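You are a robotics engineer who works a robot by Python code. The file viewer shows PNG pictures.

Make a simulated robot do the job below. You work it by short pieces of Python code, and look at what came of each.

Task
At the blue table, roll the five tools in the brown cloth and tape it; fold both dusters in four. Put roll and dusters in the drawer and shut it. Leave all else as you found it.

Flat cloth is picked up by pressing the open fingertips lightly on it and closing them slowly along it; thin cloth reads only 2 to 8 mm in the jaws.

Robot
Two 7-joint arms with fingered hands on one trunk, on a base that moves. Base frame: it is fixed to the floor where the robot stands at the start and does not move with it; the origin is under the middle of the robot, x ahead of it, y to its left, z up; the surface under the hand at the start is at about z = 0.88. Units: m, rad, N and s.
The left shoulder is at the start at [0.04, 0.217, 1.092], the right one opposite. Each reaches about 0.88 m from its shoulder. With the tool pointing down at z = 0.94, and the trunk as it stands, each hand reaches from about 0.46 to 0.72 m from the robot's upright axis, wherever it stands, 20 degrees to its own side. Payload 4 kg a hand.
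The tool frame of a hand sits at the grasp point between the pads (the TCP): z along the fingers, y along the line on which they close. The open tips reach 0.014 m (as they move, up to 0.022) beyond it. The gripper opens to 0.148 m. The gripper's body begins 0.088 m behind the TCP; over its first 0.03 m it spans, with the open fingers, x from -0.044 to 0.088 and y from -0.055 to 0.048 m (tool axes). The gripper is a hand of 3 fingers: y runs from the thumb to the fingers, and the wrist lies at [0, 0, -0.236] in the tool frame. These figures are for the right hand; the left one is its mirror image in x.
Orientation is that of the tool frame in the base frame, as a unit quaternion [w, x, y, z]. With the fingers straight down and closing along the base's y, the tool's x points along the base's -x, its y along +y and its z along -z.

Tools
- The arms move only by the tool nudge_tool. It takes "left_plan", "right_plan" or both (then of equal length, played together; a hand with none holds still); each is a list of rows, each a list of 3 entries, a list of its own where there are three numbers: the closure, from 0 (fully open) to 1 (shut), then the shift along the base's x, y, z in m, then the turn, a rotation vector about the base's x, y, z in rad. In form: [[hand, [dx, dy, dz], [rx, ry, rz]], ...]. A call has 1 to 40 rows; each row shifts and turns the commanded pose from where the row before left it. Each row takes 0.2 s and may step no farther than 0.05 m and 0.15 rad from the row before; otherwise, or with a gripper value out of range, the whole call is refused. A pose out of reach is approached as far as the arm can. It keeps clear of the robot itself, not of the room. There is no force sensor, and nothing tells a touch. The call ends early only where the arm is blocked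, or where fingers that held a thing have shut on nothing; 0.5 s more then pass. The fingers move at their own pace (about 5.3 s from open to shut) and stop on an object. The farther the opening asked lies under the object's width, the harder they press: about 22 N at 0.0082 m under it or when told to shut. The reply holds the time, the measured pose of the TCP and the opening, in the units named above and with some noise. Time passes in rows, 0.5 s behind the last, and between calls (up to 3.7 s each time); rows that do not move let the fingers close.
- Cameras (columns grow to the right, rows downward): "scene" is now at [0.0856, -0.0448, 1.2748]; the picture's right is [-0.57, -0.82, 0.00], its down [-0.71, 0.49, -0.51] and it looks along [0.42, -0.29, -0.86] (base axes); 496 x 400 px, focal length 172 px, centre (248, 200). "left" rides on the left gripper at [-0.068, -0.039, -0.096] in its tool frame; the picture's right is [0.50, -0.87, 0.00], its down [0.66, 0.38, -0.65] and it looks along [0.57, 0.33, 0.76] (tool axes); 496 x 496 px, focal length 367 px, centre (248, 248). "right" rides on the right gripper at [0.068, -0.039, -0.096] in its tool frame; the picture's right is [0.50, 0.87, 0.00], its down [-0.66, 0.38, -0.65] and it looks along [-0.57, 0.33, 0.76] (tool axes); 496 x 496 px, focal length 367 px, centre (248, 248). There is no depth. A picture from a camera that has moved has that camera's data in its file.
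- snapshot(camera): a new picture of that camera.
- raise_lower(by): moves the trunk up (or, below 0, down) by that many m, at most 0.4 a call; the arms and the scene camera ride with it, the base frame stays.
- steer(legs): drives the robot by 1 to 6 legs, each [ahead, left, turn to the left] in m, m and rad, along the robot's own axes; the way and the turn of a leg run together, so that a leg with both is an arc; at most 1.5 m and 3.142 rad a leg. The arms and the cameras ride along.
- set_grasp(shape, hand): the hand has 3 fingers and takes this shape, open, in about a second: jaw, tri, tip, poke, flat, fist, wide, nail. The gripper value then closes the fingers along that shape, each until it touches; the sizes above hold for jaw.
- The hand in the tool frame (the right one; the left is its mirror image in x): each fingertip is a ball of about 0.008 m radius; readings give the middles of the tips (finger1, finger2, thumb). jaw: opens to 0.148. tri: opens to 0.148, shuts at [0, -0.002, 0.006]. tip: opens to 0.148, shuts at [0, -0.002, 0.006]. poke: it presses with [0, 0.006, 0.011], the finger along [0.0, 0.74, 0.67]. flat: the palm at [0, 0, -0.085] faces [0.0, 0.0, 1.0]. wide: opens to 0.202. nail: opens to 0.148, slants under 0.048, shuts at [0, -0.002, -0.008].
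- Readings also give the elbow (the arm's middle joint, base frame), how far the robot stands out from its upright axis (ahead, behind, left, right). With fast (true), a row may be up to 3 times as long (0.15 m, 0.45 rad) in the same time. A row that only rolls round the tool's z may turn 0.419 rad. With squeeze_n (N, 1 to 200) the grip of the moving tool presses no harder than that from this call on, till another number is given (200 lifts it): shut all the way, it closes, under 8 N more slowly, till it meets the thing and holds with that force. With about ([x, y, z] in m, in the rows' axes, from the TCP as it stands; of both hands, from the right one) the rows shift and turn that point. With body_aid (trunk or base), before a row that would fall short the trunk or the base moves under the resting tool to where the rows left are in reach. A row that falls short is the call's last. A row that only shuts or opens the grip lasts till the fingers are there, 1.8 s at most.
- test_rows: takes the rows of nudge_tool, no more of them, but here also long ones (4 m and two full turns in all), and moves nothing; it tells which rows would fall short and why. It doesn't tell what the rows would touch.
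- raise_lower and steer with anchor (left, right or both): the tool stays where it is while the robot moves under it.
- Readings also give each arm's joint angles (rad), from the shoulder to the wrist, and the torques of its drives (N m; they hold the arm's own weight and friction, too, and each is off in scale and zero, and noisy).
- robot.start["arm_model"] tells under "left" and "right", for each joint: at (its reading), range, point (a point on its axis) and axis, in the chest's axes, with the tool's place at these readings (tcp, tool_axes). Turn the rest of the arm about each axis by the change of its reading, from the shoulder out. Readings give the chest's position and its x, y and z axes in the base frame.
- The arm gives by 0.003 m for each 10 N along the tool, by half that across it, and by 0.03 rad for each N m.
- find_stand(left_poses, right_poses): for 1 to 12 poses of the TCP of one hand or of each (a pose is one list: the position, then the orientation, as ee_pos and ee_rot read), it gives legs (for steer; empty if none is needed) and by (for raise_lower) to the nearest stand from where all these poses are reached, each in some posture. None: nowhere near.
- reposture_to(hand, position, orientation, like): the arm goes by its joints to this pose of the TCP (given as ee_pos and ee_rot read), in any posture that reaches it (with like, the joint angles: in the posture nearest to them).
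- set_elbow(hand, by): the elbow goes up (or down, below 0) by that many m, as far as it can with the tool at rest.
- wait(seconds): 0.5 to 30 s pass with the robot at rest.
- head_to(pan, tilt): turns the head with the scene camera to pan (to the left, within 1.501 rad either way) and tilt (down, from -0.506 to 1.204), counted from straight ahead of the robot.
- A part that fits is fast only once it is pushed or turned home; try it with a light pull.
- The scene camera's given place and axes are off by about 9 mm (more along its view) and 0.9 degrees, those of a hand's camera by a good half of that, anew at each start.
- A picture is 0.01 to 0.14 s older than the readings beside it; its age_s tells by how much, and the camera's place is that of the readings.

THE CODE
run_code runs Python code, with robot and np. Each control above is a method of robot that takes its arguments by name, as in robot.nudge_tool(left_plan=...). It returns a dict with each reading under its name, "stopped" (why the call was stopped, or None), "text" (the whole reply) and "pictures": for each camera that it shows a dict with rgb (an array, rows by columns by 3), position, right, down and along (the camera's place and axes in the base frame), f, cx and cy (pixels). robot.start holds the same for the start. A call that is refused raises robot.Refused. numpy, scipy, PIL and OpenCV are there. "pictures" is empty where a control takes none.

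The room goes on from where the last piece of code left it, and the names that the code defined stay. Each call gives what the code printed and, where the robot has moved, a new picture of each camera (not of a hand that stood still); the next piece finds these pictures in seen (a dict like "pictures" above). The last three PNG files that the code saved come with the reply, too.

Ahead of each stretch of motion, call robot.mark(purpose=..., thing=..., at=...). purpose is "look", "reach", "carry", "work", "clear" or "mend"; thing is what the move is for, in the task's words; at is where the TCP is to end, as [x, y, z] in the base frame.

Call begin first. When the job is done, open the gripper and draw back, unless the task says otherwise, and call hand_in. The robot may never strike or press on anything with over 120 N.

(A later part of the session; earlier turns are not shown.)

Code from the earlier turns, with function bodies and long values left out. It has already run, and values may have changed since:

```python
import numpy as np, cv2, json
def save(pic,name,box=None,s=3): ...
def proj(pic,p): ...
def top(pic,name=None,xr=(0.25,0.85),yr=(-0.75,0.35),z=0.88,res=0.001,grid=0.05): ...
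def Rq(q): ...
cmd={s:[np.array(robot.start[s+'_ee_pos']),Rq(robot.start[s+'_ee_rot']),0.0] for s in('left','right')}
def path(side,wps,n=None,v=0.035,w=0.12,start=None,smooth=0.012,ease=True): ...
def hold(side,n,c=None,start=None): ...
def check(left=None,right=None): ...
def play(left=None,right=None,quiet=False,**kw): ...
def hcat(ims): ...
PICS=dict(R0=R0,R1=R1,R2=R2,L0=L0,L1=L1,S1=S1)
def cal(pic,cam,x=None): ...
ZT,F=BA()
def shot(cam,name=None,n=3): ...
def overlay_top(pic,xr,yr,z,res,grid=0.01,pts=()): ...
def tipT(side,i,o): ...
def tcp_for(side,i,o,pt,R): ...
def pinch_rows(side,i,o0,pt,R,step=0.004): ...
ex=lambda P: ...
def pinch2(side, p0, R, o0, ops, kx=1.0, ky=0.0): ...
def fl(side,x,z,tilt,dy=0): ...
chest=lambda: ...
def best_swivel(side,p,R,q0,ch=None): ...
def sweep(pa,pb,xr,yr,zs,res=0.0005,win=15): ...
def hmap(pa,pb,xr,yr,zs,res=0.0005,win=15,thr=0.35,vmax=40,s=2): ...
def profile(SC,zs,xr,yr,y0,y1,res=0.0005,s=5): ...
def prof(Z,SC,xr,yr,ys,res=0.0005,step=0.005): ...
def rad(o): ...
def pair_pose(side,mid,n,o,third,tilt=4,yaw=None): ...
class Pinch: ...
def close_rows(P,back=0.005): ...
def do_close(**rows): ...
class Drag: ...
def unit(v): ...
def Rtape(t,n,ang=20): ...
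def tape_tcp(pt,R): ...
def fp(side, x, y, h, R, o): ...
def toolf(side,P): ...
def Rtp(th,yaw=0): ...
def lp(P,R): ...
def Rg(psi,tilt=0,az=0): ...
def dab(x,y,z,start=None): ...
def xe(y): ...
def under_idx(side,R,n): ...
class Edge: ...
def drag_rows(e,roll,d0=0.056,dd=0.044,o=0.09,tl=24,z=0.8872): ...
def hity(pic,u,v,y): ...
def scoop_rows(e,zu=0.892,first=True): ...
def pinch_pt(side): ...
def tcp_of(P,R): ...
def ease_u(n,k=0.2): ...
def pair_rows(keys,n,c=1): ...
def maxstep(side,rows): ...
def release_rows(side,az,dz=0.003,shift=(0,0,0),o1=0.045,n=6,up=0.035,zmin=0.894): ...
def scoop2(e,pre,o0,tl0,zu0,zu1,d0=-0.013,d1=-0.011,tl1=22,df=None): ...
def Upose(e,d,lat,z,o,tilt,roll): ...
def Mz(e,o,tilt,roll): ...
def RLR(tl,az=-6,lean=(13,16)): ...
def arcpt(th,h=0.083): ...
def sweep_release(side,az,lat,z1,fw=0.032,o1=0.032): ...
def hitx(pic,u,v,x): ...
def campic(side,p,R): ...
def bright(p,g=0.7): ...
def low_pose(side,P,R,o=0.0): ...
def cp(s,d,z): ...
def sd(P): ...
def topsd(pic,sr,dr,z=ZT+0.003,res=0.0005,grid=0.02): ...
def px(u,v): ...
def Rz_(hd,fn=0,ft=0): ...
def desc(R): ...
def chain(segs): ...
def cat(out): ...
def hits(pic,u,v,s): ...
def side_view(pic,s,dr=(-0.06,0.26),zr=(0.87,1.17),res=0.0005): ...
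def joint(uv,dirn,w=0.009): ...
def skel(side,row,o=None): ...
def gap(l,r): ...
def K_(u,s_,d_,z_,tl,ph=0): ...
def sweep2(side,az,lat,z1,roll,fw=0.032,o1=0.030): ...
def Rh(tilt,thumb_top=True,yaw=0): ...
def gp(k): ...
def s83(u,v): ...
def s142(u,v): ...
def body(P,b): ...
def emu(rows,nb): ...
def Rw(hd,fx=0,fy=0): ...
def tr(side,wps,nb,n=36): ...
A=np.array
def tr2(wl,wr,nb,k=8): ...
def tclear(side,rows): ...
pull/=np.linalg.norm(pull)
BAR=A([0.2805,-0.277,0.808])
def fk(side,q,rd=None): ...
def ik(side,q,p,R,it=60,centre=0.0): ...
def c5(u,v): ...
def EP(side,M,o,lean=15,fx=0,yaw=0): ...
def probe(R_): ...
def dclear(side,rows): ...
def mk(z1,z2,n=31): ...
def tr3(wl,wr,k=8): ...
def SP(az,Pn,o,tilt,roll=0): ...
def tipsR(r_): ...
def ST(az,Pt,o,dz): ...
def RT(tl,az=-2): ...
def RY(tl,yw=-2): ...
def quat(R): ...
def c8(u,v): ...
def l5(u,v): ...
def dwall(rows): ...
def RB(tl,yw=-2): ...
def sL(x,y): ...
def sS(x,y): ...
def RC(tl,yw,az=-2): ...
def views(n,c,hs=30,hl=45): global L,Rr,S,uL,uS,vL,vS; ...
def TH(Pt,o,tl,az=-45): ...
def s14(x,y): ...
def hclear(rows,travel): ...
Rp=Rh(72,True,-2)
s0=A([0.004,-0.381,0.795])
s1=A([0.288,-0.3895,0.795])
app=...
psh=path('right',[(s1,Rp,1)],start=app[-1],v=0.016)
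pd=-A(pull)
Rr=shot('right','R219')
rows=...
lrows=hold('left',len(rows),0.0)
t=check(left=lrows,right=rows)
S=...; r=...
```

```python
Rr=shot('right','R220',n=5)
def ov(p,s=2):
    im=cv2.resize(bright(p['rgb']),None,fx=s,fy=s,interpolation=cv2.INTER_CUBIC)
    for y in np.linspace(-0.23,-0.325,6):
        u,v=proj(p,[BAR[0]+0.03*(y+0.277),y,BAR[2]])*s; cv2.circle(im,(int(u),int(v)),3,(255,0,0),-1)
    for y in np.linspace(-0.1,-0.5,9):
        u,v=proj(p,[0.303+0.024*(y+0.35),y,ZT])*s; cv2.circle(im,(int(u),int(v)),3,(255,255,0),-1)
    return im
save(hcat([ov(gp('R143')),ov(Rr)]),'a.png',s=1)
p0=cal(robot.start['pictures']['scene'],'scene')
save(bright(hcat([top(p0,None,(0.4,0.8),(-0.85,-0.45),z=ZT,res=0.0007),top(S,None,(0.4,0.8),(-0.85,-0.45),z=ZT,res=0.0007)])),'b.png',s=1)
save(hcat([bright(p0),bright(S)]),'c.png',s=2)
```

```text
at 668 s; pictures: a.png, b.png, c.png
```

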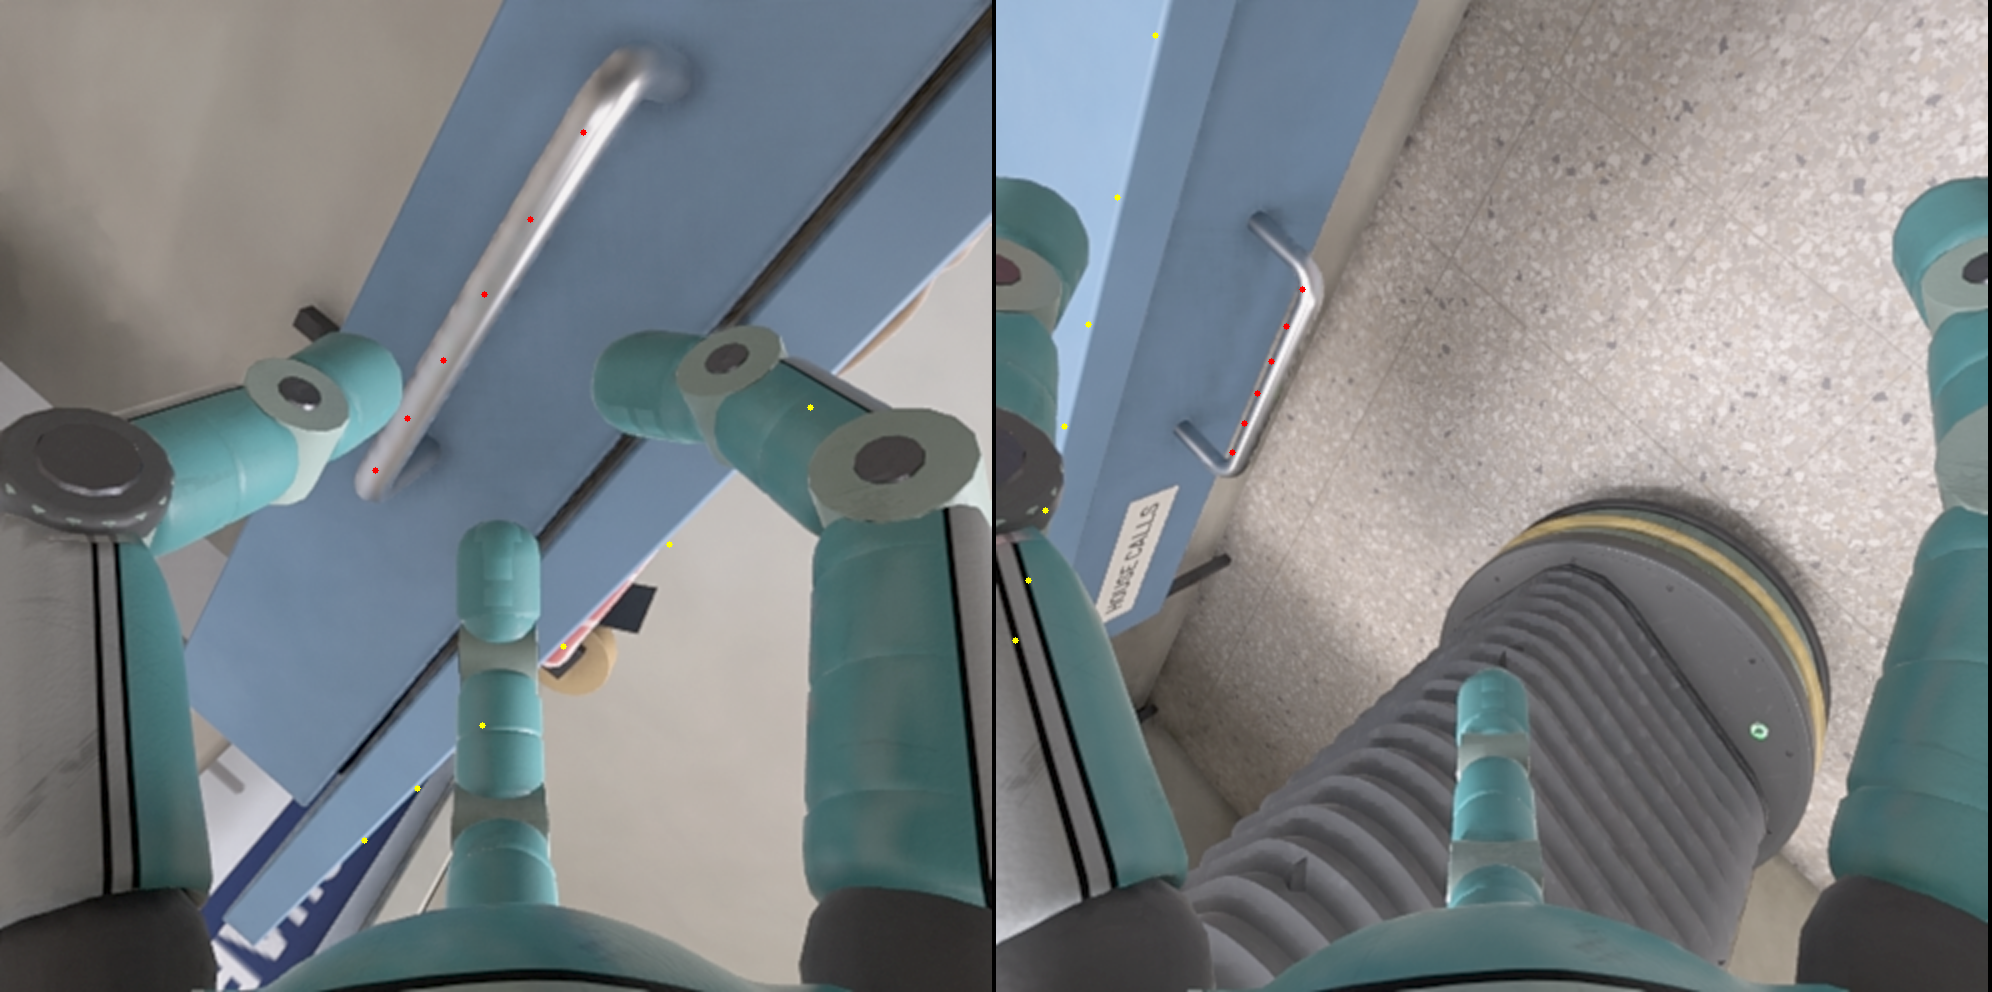

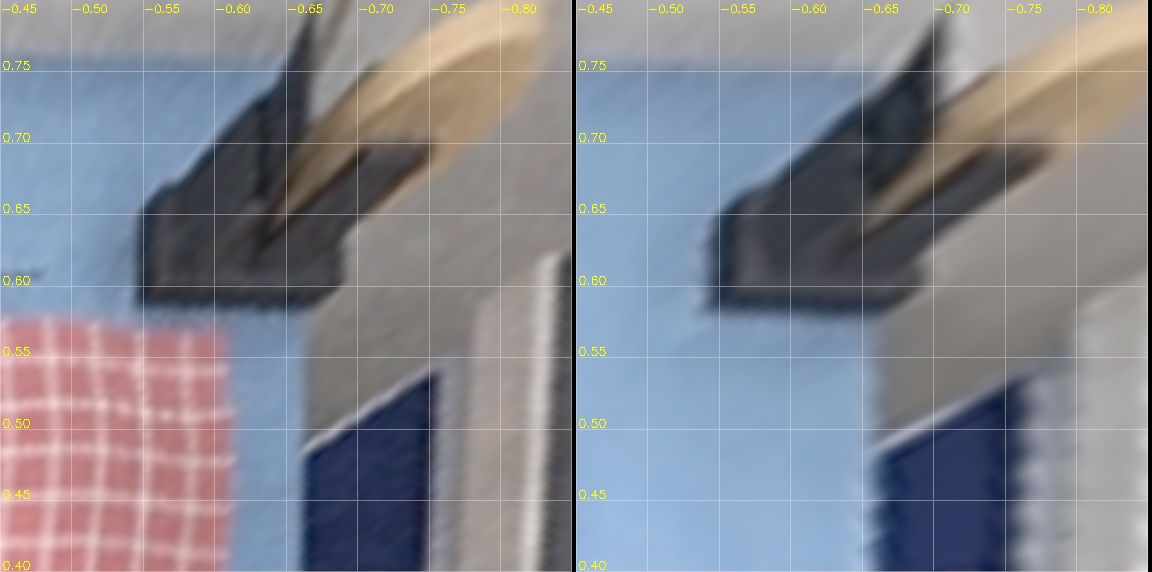

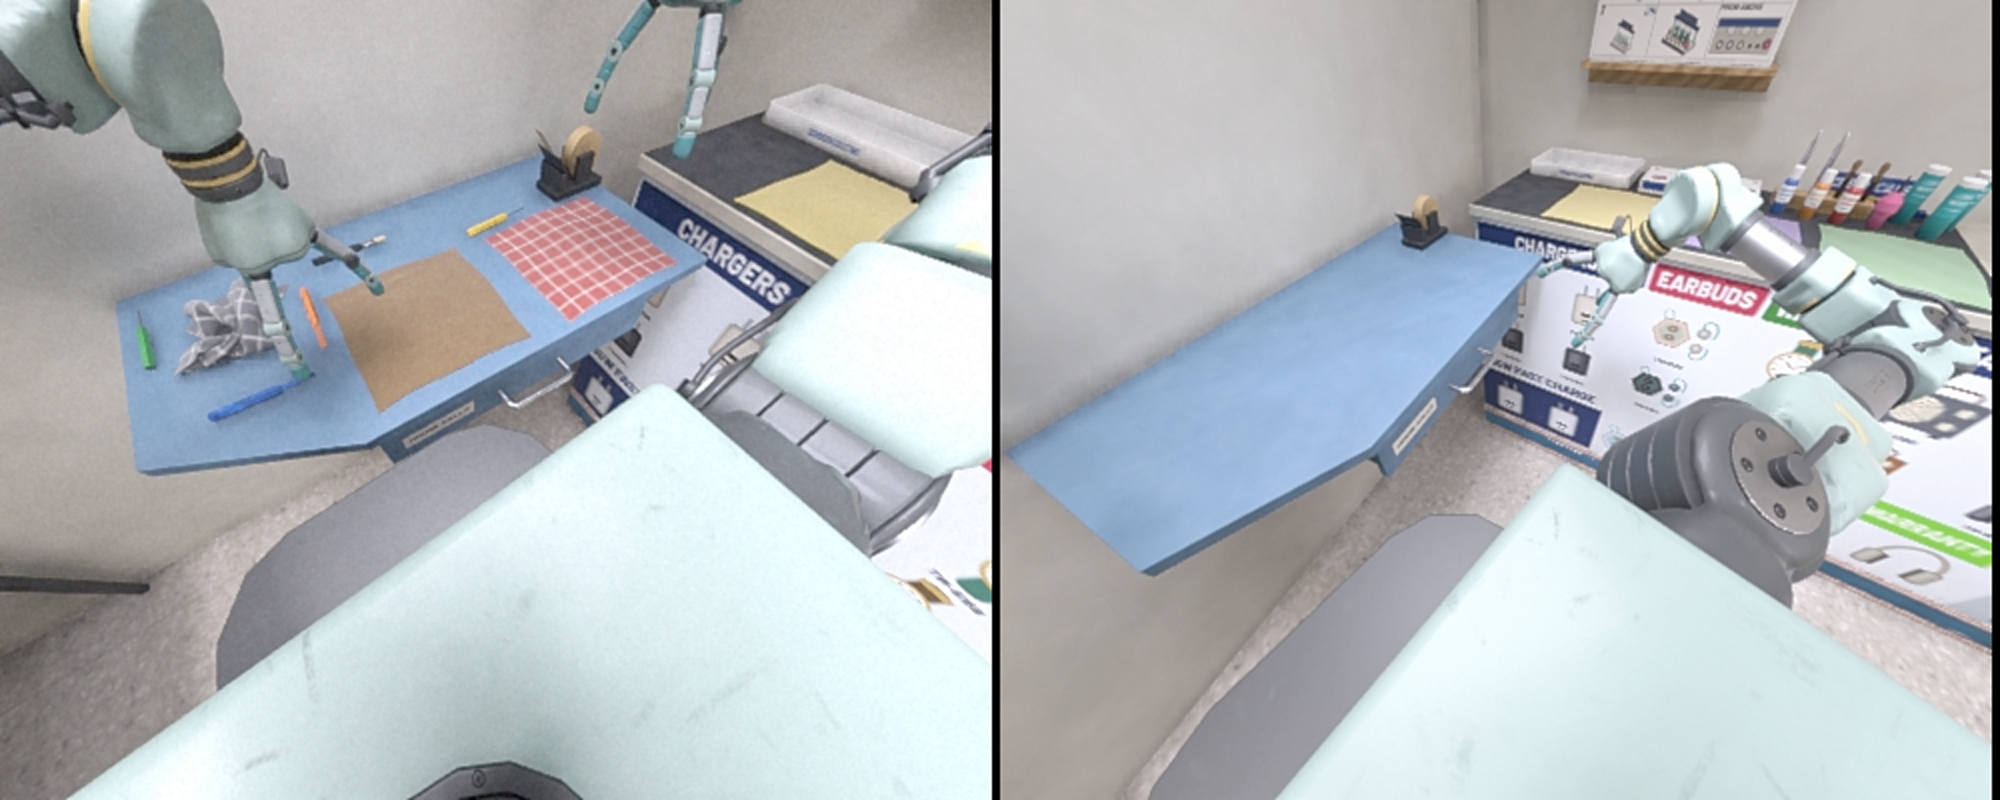

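Request:
hand_in()

```text
Handed in.
```

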